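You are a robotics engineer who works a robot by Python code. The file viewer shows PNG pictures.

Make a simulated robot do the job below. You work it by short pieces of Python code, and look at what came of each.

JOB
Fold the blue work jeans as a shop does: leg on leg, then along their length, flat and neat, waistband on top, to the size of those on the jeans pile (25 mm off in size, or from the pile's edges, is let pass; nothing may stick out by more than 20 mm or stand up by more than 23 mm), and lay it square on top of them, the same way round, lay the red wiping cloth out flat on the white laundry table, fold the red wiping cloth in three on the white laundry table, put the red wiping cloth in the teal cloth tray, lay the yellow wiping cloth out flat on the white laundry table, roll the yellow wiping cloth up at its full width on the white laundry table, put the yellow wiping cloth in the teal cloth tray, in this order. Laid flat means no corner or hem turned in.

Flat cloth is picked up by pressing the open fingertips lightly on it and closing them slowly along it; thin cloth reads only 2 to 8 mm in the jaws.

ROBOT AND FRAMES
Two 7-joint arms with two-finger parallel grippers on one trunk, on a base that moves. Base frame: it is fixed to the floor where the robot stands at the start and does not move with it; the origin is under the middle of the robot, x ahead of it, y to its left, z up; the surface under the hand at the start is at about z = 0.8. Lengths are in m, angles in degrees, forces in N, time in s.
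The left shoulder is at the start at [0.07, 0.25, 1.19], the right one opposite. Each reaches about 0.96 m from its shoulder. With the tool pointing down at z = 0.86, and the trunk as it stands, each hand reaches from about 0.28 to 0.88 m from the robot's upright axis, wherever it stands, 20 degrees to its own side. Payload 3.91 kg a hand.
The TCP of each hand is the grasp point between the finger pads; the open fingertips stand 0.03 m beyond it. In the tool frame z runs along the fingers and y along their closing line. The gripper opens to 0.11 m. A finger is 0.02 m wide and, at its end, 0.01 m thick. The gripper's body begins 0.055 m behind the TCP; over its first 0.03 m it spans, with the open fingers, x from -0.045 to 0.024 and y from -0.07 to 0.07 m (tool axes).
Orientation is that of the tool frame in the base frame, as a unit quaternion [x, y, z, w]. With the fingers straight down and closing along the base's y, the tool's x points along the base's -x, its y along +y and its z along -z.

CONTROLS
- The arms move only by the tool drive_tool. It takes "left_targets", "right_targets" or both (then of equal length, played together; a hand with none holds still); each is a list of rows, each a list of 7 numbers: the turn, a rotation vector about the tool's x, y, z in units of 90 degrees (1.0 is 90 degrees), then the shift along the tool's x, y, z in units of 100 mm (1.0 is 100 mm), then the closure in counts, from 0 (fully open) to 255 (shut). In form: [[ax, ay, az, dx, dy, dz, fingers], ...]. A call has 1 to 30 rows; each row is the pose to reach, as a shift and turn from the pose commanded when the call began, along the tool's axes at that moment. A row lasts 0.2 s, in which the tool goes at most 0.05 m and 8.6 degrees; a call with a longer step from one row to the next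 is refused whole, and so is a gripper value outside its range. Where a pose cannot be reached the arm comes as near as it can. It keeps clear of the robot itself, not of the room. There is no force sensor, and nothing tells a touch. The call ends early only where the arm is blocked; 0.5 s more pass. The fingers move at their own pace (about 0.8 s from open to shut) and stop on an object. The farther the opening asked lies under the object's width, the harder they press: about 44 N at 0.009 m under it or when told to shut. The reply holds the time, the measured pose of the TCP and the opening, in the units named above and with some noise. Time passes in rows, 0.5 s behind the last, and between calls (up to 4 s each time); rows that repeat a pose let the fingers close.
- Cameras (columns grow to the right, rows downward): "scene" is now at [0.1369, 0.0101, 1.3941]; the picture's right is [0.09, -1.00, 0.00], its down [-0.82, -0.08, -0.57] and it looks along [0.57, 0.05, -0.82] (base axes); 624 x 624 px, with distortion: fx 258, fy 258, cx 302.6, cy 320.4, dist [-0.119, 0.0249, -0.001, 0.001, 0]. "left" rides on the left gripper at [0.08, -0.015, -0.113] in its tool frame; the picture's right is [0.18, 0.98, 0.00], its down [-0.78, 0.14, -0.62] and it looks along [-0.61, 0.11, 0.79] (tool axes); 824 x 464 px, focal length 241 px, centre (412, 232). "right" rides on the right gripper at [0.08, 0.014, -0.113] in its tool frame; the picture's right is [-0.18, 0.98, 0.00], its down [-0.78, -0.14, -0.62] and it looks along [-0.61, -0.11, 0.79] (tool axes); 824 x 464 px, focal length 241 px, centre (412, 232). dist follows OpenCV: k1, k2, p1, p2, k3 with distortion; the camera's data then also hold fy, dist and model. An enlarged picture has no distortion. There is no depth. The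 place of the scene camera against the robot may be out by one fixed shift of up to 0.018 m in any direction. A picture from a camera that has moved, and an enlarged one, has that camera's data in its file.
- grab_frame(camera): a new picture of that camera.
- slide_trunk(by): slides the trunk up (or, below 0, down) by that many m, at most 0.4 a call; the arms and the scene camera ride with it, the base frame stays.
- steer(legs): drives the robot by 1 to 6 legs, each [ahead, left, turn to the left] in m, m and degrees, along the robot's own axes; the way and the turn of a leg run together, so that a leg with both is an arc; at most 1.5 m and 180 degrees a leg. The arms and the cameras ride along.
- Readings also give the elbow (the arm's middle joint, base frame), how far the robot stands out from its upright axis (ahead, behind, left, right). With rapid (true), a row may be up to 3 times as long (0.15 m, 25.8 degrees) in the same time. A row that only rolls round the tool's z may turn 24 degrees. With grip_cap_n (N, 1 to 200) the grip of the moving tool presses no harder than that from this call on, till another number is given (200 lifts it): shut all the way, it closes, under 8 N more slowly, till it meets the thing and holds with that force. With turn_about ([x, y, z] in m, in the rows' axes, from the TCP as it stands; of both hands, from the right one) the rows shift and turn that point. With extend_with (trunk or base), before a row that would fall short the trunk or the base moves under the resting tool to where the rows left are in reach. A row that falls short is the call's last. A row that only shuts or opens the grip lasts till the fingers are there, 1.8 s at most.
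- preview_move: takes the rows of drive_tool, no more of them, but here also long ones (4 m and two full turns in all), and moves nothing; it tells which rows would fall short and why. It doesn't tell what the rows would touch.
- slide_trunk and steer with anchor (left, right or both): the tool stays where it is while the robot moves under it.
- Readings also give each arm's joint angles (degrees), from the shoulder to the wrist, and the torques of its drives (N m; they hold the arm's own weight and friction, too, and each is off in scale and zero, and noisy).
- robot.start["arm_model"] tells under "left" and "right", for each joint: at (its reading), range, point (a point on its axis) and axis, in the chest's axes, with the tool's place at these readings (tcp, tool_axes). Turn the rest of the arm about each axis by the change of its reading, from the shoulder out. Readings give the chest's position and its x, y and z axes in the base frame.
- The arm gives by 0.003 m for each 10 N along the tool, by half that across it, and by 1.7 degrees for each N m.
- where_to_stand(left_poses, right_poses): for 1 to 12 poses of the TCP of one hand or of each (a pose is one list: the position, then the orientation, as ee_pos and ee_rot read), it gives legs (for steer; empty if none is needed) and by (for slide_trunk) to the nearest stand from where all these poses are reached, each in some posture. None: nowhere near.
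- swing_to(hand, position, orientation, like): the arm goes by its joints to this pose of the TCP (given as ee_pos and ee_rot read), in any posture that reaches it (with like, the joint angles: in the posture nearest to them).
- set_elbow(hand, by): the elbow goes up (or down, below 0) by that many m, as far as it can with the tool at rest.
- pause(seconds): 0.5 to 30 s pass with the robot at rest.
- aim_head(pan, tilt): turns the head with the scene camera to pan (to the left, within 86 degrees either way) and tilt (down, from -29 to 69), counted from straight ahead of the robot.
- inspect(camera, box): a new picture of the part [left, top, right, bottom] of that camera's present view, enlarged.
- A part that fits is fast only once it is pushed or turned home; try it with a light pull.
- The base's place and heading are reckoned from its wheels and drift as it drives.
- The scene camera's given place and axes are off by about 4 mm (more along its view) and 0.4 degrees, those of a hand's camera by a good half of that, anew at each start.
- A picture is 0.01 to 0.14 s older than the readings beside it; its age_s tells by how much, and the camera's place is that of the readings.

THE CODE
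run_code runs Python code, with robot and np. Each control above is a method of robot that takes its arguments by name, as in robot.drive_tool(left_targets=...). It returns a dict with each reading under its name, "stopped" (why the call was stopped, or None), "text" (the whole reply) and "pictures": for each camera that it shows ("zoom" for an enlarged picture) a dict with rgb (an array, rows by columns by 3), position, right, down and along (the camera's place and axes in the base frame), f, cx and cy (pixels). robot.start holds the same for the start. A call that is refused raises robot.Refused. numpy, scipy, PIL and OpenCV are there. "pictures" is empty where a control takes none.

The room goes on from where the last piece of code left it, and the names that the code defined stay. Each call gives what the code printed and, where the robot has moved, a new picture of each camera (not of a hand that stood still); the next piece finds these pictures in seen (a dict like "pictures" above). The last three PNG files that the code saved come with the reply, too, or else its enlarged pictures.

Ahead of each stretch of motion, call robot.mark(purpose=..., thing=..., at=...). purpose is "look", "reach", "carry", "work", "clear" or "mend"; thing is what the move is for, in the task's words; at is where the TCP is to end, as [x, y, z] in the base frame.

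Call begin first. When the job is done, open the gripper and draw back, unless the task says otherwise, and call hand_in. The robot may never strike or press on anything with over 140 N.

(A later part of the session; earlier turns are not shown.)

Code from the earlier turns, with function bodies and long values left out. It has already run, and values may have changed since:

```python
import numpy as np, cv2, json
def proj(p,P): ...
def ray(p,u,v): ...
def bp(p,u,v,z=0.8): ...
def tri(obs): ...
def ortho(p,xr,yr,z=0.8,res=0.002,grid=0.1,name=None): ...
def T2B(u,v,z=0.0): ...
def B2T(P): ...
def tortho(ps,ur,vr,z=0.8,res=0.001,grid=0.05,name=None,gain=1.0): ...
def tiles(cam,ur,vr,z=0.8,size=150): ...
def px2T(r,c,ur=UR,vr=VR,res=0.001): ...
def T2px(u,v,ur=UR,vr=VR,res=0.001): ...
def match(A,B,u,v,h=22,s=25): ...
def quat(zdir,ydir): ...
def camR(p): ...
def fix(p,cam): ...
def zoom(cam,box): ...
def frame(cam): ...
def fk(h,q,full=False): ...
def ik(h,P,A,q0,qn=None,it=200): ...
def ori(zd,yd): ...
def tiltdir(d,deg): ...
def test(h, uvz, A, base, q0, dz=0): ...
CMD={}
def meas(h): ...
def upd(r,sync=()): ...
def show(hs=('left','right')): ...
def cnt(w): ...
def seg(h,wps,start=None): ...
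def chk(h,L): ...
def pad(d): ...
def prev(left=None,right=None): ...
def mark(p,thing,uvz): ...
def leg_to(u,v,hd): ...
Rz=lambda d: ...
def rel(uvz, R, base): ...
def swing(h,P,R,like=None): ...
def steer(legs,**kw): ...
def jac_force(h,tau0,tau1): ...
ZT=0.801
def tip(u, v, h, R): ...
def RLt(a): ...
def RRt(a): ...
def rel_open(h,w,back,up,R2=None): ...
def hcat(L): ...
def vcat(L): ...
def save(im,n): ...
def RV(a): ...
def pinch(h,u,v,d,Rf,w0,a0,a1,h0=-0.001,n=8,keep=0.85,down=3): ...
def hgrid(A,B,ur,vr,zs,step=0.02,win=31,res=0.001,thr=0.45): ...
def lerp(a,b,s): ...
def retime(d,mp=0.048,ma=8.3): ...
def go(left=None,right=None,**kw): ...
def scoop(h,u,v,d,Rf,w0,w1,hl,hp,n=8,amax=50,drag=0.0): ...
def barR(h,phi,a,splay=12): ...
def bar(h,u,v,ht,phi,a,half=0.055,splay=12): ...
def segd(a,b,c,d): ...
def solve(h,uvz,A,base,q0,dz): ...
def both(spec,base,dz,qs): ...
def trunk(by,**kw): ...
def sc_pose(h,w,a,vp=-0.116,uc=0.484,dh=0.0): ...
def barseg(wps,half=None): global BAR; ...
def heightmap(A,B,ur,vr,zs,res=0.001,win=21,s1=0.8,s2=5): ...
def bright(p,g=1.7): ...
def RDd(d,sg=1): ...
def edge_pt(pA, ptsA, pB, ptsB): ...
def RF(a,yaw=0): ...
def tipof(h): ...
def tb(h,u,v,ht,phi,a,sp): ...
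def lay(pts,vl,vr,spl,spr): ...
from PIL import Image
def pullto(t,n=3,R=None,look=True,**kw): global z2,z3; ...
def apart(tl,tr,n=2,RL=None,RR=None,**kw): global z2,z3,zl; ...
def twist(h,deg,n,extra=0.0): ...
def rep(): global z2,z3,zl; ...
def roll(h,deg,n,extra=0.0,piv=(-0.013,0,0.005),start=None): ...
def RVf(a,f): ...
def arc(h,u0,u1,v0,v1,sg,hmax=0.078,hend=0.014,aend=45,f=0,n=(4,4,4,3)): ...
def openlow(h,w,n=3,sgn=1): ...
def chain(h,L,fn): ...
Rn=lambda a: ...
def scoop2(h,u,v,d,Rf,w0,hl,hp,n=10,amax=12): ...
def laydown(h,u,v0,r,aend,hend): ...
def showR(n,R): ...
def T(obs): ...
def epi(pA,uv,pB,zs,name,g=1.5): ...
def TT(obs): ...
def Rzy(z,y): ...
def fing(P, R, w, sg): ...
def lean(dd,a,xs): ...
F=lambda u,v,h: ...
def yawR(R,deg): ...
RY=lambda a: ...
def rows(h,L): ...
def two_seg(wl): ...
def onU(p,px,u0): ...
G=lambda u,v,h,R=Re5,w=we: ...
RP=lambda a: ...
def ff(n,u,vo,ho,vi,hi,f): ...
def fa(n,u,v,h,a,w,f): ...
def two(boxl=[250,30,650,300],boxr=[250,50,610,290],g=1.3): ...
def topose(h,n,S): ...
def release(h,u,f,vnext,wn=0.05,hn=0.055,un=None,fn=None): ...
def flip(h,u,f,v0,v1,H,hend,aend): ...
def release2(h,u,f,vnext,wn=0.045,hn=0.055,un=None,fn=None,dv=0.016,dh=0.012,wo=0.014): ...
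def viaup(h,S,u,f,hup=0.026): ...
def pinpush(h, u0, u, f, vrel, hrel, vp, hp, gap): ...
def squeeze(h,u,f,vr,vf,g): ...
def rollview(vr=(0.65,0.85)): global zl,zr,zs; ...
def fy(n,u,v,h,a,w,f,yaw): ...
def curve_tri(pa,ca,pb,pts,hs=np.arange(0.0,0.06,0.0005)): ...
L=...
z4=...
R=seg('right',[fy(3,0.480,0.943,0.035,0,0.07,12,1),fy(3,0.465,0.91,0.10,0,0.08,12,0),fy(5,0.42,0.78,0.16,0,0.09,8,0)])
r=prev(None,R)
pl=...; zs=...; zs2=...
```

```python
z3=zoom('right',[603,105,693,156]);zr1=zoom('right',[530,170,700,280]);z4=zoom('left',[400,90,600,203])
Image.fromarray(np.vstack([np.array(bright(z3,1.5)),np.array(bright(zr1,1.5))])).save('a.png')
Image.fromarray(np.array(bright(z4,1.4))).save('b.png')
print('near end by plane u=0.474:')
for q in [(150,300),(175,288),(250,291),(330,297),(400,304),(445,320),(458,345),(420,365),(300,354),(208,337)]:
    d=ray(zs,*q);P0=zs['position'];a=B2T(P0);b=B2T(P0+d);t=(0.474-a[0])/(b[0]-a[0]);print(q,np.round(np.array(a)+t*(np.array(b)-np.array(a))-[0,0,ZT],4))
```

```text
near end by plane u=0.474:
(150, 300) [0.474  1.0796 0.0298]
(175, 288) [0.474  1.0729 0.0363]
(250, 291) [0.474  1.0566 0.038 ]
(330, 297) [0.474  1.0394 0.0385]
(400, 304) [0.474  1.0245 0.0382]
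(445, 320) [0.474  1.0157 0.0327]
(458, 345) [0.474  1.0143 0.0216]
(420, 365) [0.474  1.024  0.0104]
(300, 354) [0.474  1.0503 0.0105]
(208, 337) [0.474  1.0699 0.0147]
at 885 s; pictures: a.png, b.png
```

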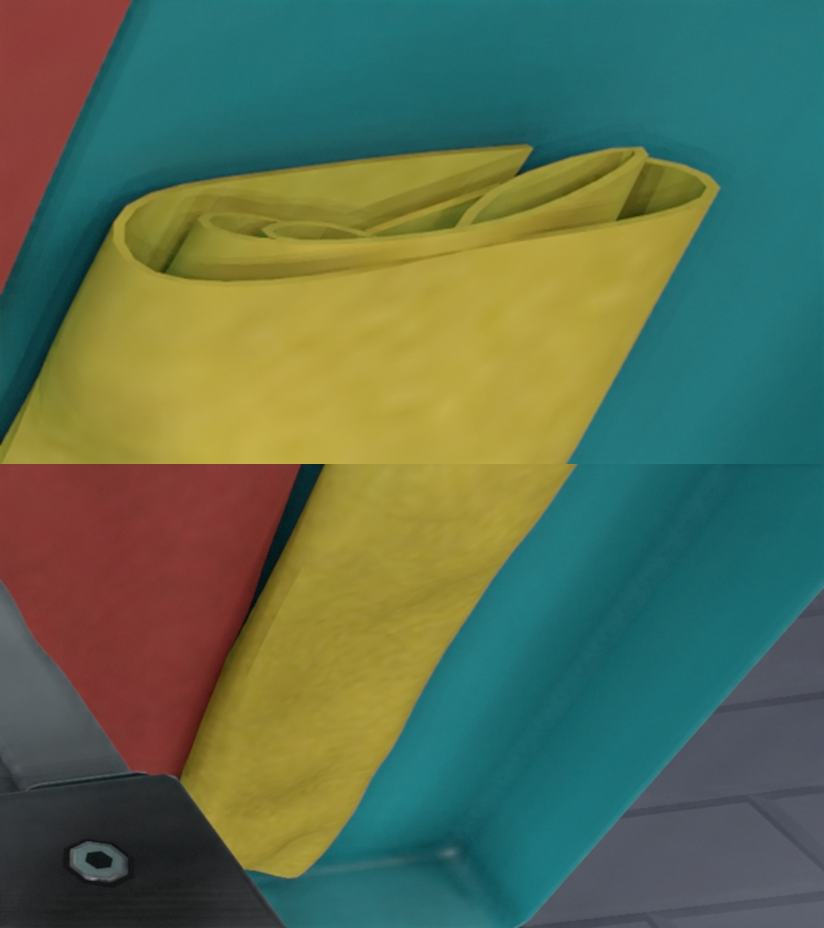

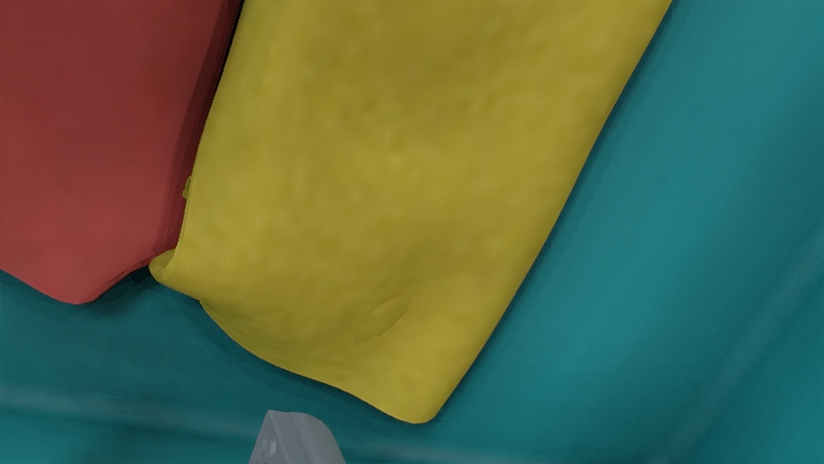

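```python
mark('mend','yellow wiping cloth',(0.68,1.025,ZT+0.04))
L=seg('left',[ff(5,0.682,1.000,0.052,1.099,0.044,4),ff(4,0.68,1.001,0.015,1.098,0.007,4),ff(7,0.68,1.004,0.014,1.042,0.008,4),ff(2,0.68,1.004,0.014,1.042,0.008,4),ff(6,0.68,1.003,0.015,1.085,0.009,4),ff(4,0.68,1.001,0.055,1.089,0.050,4),fa(4,0.69,1.04,0.11,0,0.09,4)])
r=prev(L)
if 'every row' in r['text']:
    go(L)
    ps=tiles('scene',(0.36,0.82),(0.82,1.18),size=70)
    pl=tiles('left',(0.55,0.82),(0.8,1.2),size=220)
    a=tortho(ps,(0.38,0.82),(0.82,1.18),0.818,0.0006,0.02,None,1.3)
    b=tortho(pl,(0.38,0.82),(0.82,1.18),0.818,0.0006,0.02,None,1.3)
    Image.fromarray(np.hstack([a,b])).save('b.png')
    z2=zoom('right',[480,70,720,280]);Image.fromarray(np.array(bright(z2,1.5))).save('a.png')
```

```text
{'left': (np.float64(0.0269), np.float64(1.0))} 32
every row is in reach
t 892.3 stopped None base [0.0916, 0.8669, -5.8] chest z 1.2807
left uvz [0.6888 1.0376 0.9394] err mm [ 0.8 -2.4 -1.5] rot err 0.4 w 0.0895 q [68.4, 28.4, -77.2, 77.8, 67.8, -85.0, 47.5] tau [26.18, 2.83, 9.39, 2.91, -0.29, 0.23, 0.06]
at 892 s; pictures: scene, left, b.png, a.png
```

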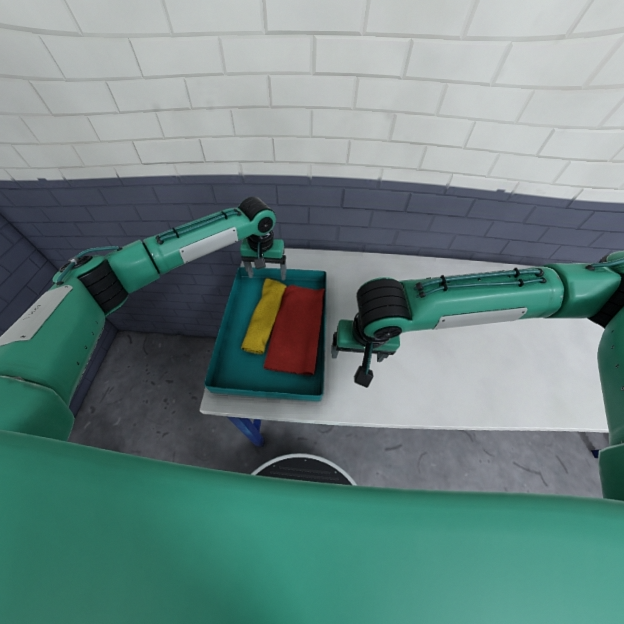

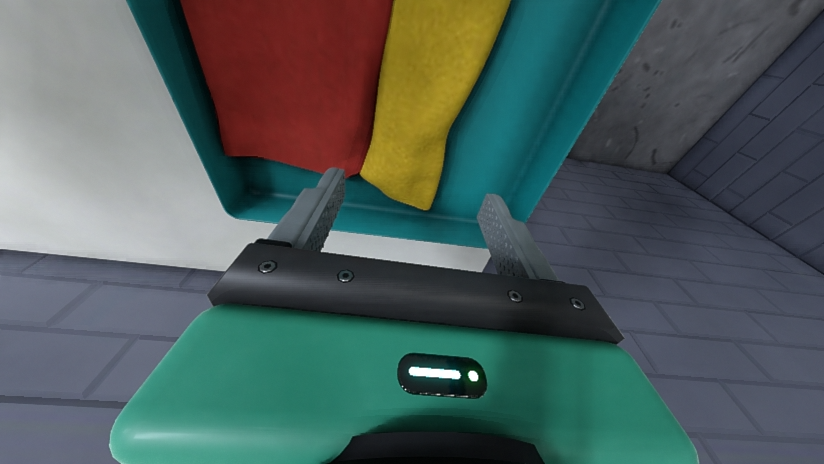

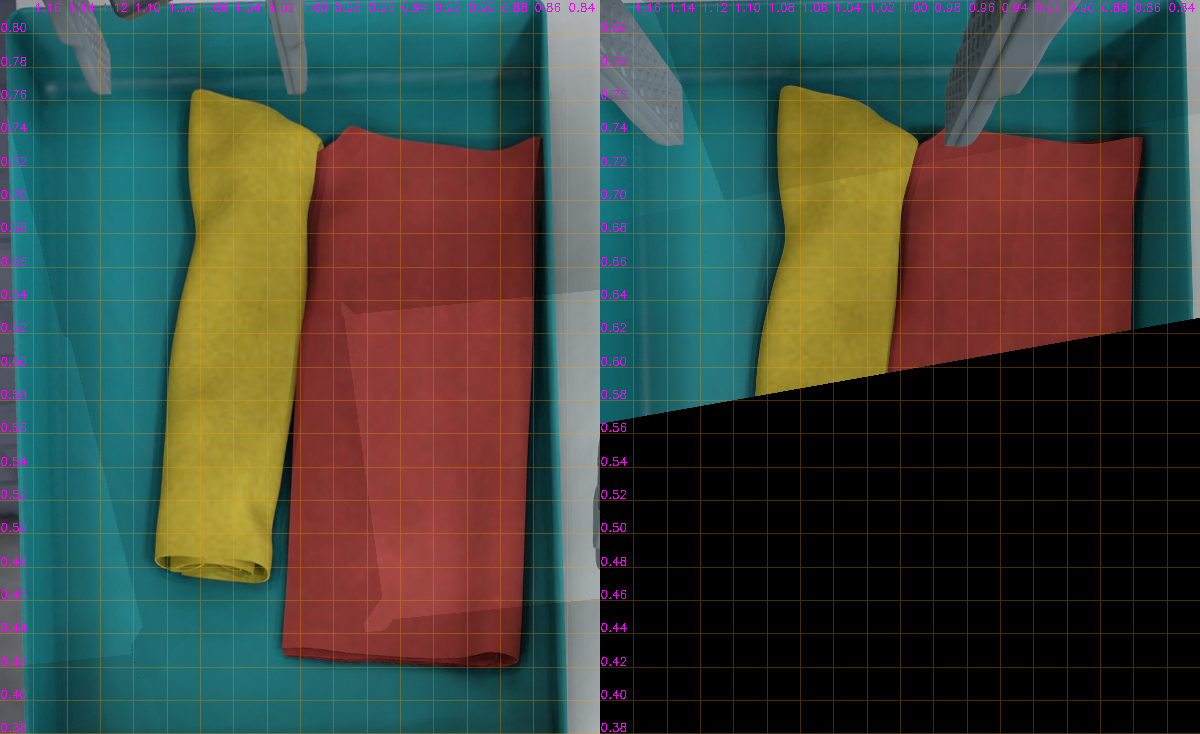

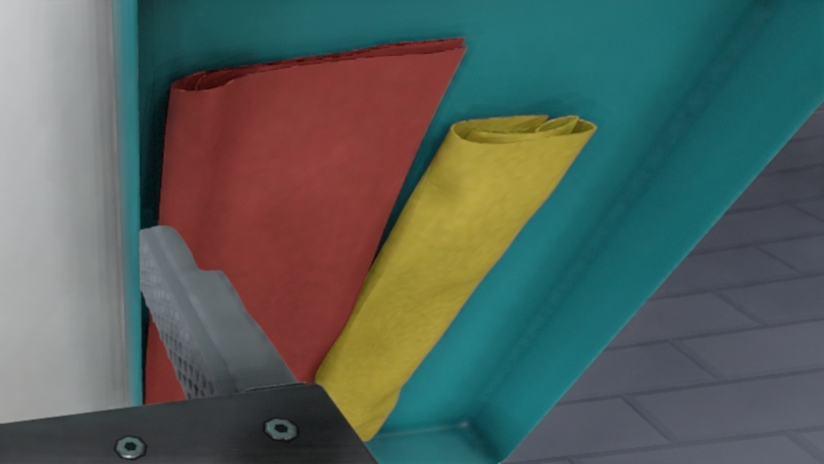

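```python
mark('clear','yellow wiping cloth',(0.42,1.13,ZT+0.25))
L=seg('left',[fa(3,0.66,1.06,0.17,0,0.10,4),fa(7,0.42,1.15,0.22,0,0.10,4)])
R=seg('right',[fa(10,0.36,0.64,0.22,0,0.10,4)])
r=prev(L,R)
if 'every row' in r['text']:
    go(L,R)
    zs=zoom('scene',[195,255,345,405]);Image.fromarray(np.array(bright(zs,1.3))).save('a.png')
    z2=zoom('right',[0,270,200,400]);Image.fromarray(np.array(bright(z2,1.5))).save('b.png')
```

```text
{'left': (np.float64(0.0519), np.float64(0.0)), 'right': (np.float64(0.0163), np.float64(0.4))} 10
every row is in reach
t 895.6 stopped None base [0.0916, 0.8669, -5.8] chest z 1.2803
left uvz [0.4175 1.1473 1.0511] err mm [-0.4 -2.7  0.2] rot err 0.2 w 0.0999 q [66.4, 65.5, -70.7, 134.5, 77.9, -93.3, 66.4] tau [14.76, 5.82, 7.55, 1.31, -0.28, 0.13, 0.09]
right uvz [0.3589 0.6401 1.0482] err mm [ 1.   0.1 -2.7] rot err 0.3 w 0.1003 q [90.6, 62.4, -99.8, 144.2, 78.8, -84.0, 82.6] tau [13.15, 0.35, 6.02, 0.37, -0.29, -0.21, -0.18]
at 896 s; pictures: scene, right, left, a.png, b.png
```

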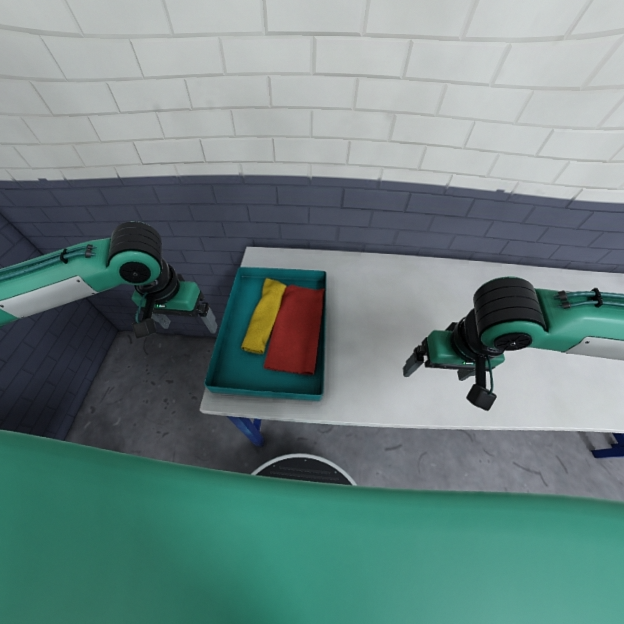

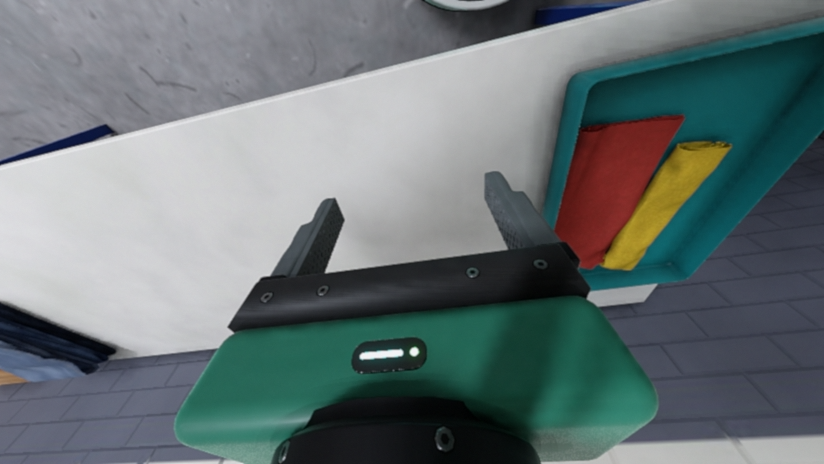

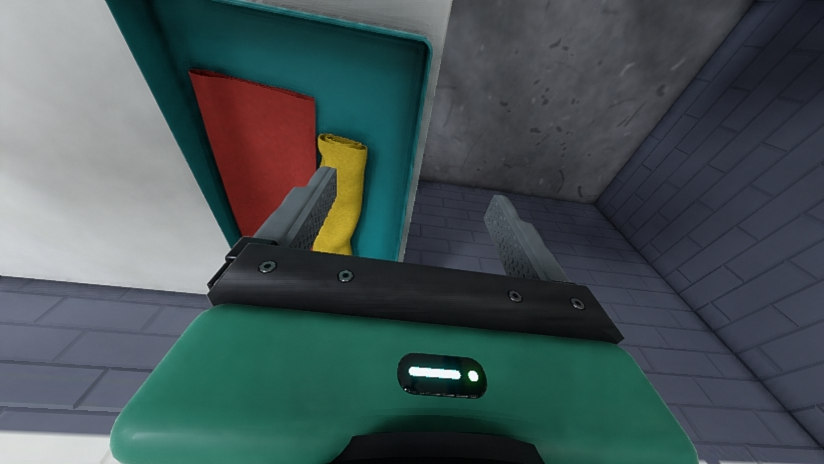

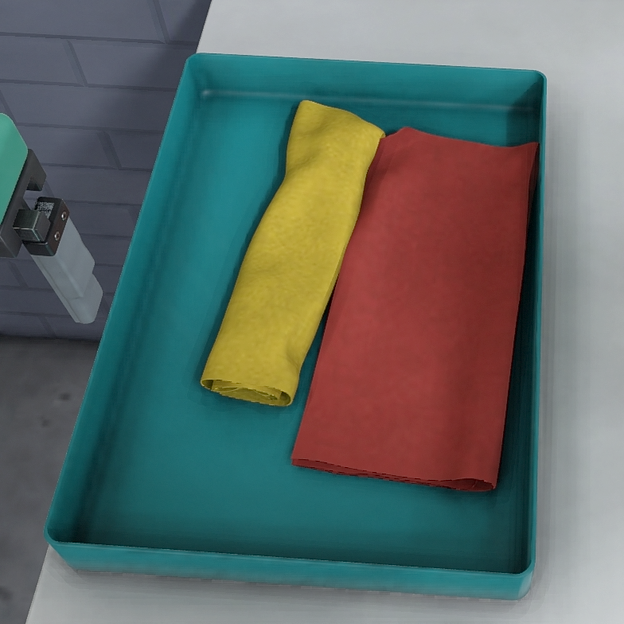

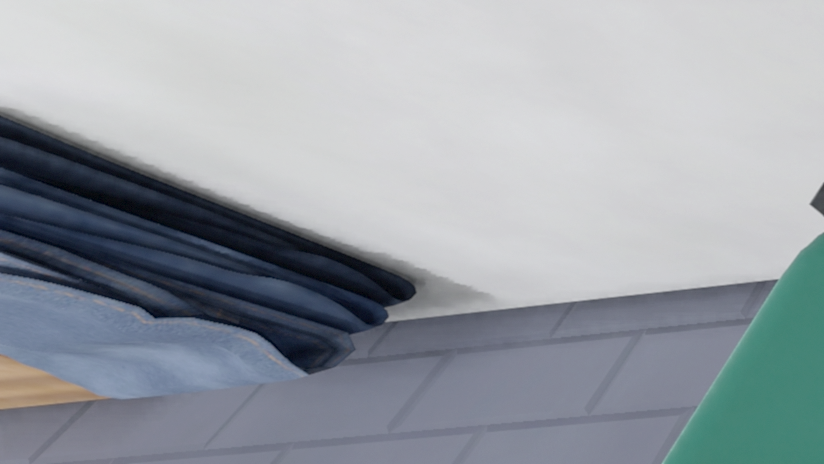

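```python
robot.mark(purpose='look',thing='blue work jeans',at=[round(float(a),3) for a in CMD['right'][0]])
r=robot.aim_head(pan=-58,tilt=28)
s=frame('scene');Image.fromarray(s['rgb']).resize((936,936),Image.LANCZOS).save('a.png')
```

```text
at 897 s; pictures: scene, a.png
```

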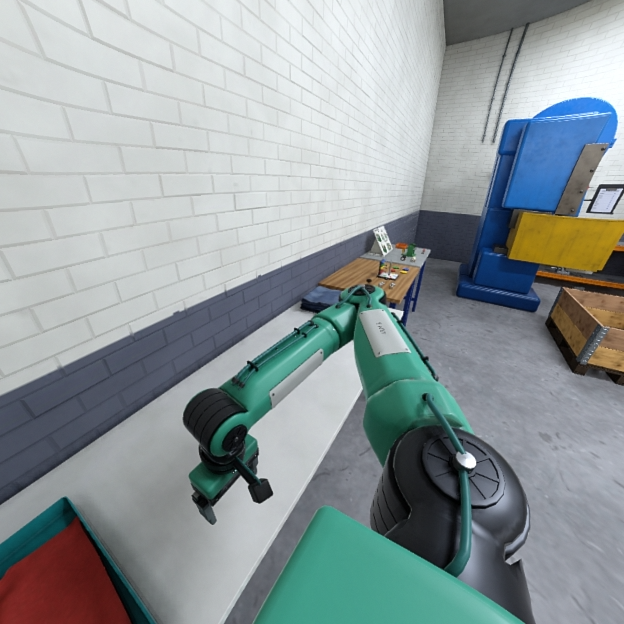

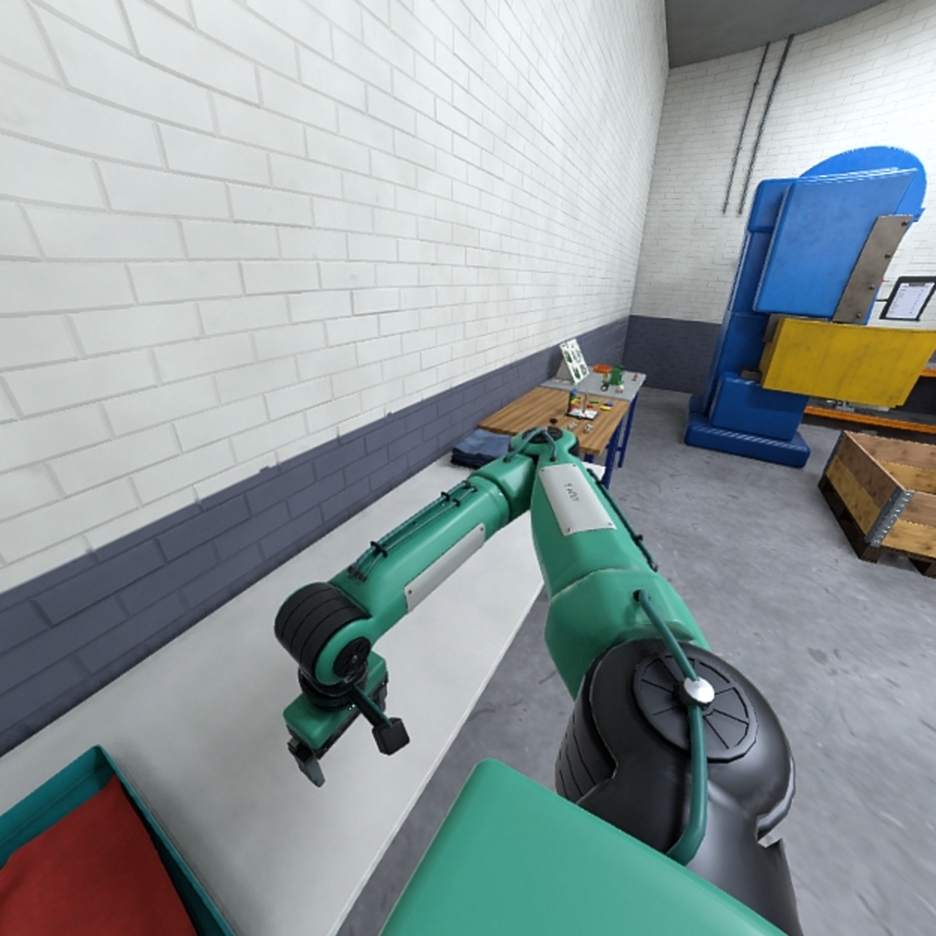

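```python
zs=zoom('scene',[290,268,360,338]);Image.fromarray(np.array(bright(zs,1.4))).save('a.png')
z2=zoom('right',[0,290,140,395]);Image.fromarray(np.array(bright(z2,1.6)).copy()[::-1,::-1]).save('b.png')
z3=zoom('left',[170,40,440,270]);Image.fromarray(np.array(bright(z3,1.4))).save('c.png')
```

```text
at 897 s; pictures: a.png, b.png, c.png
```

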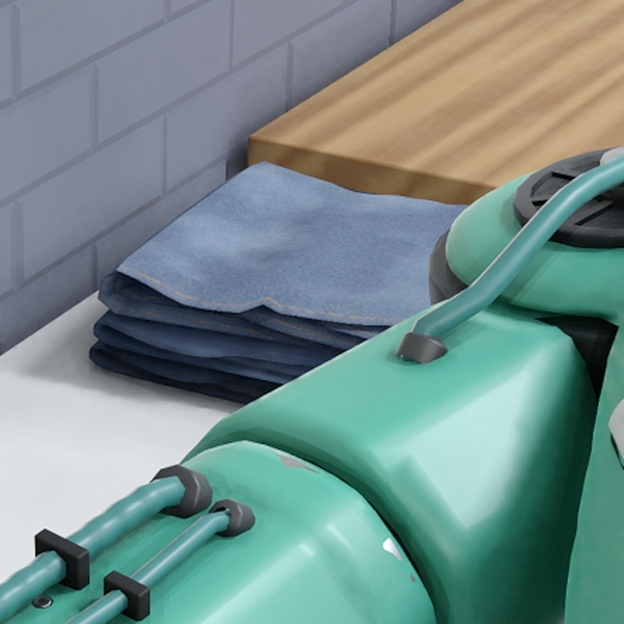

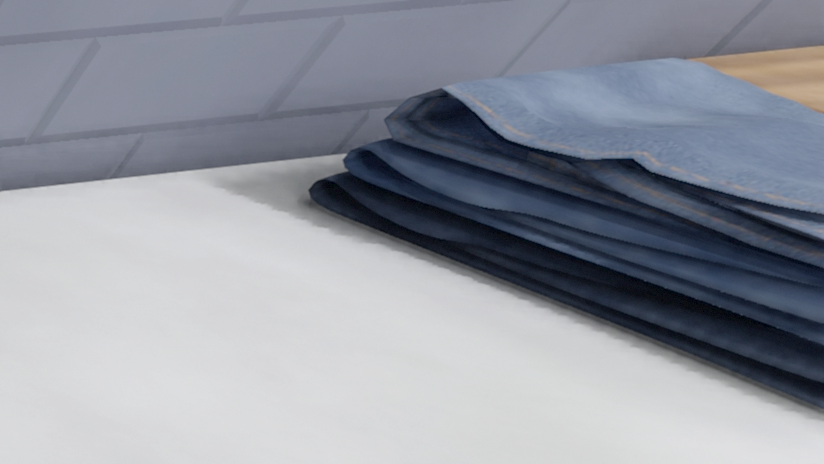

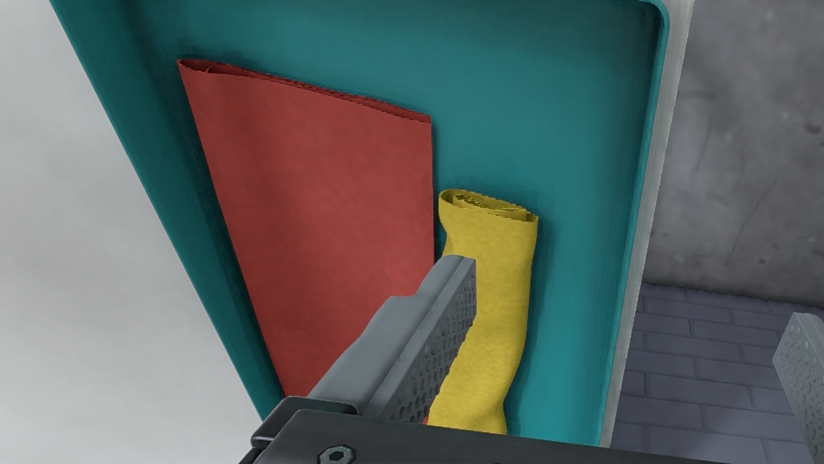

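Request:
hand_in()

```text
Handed in.
```

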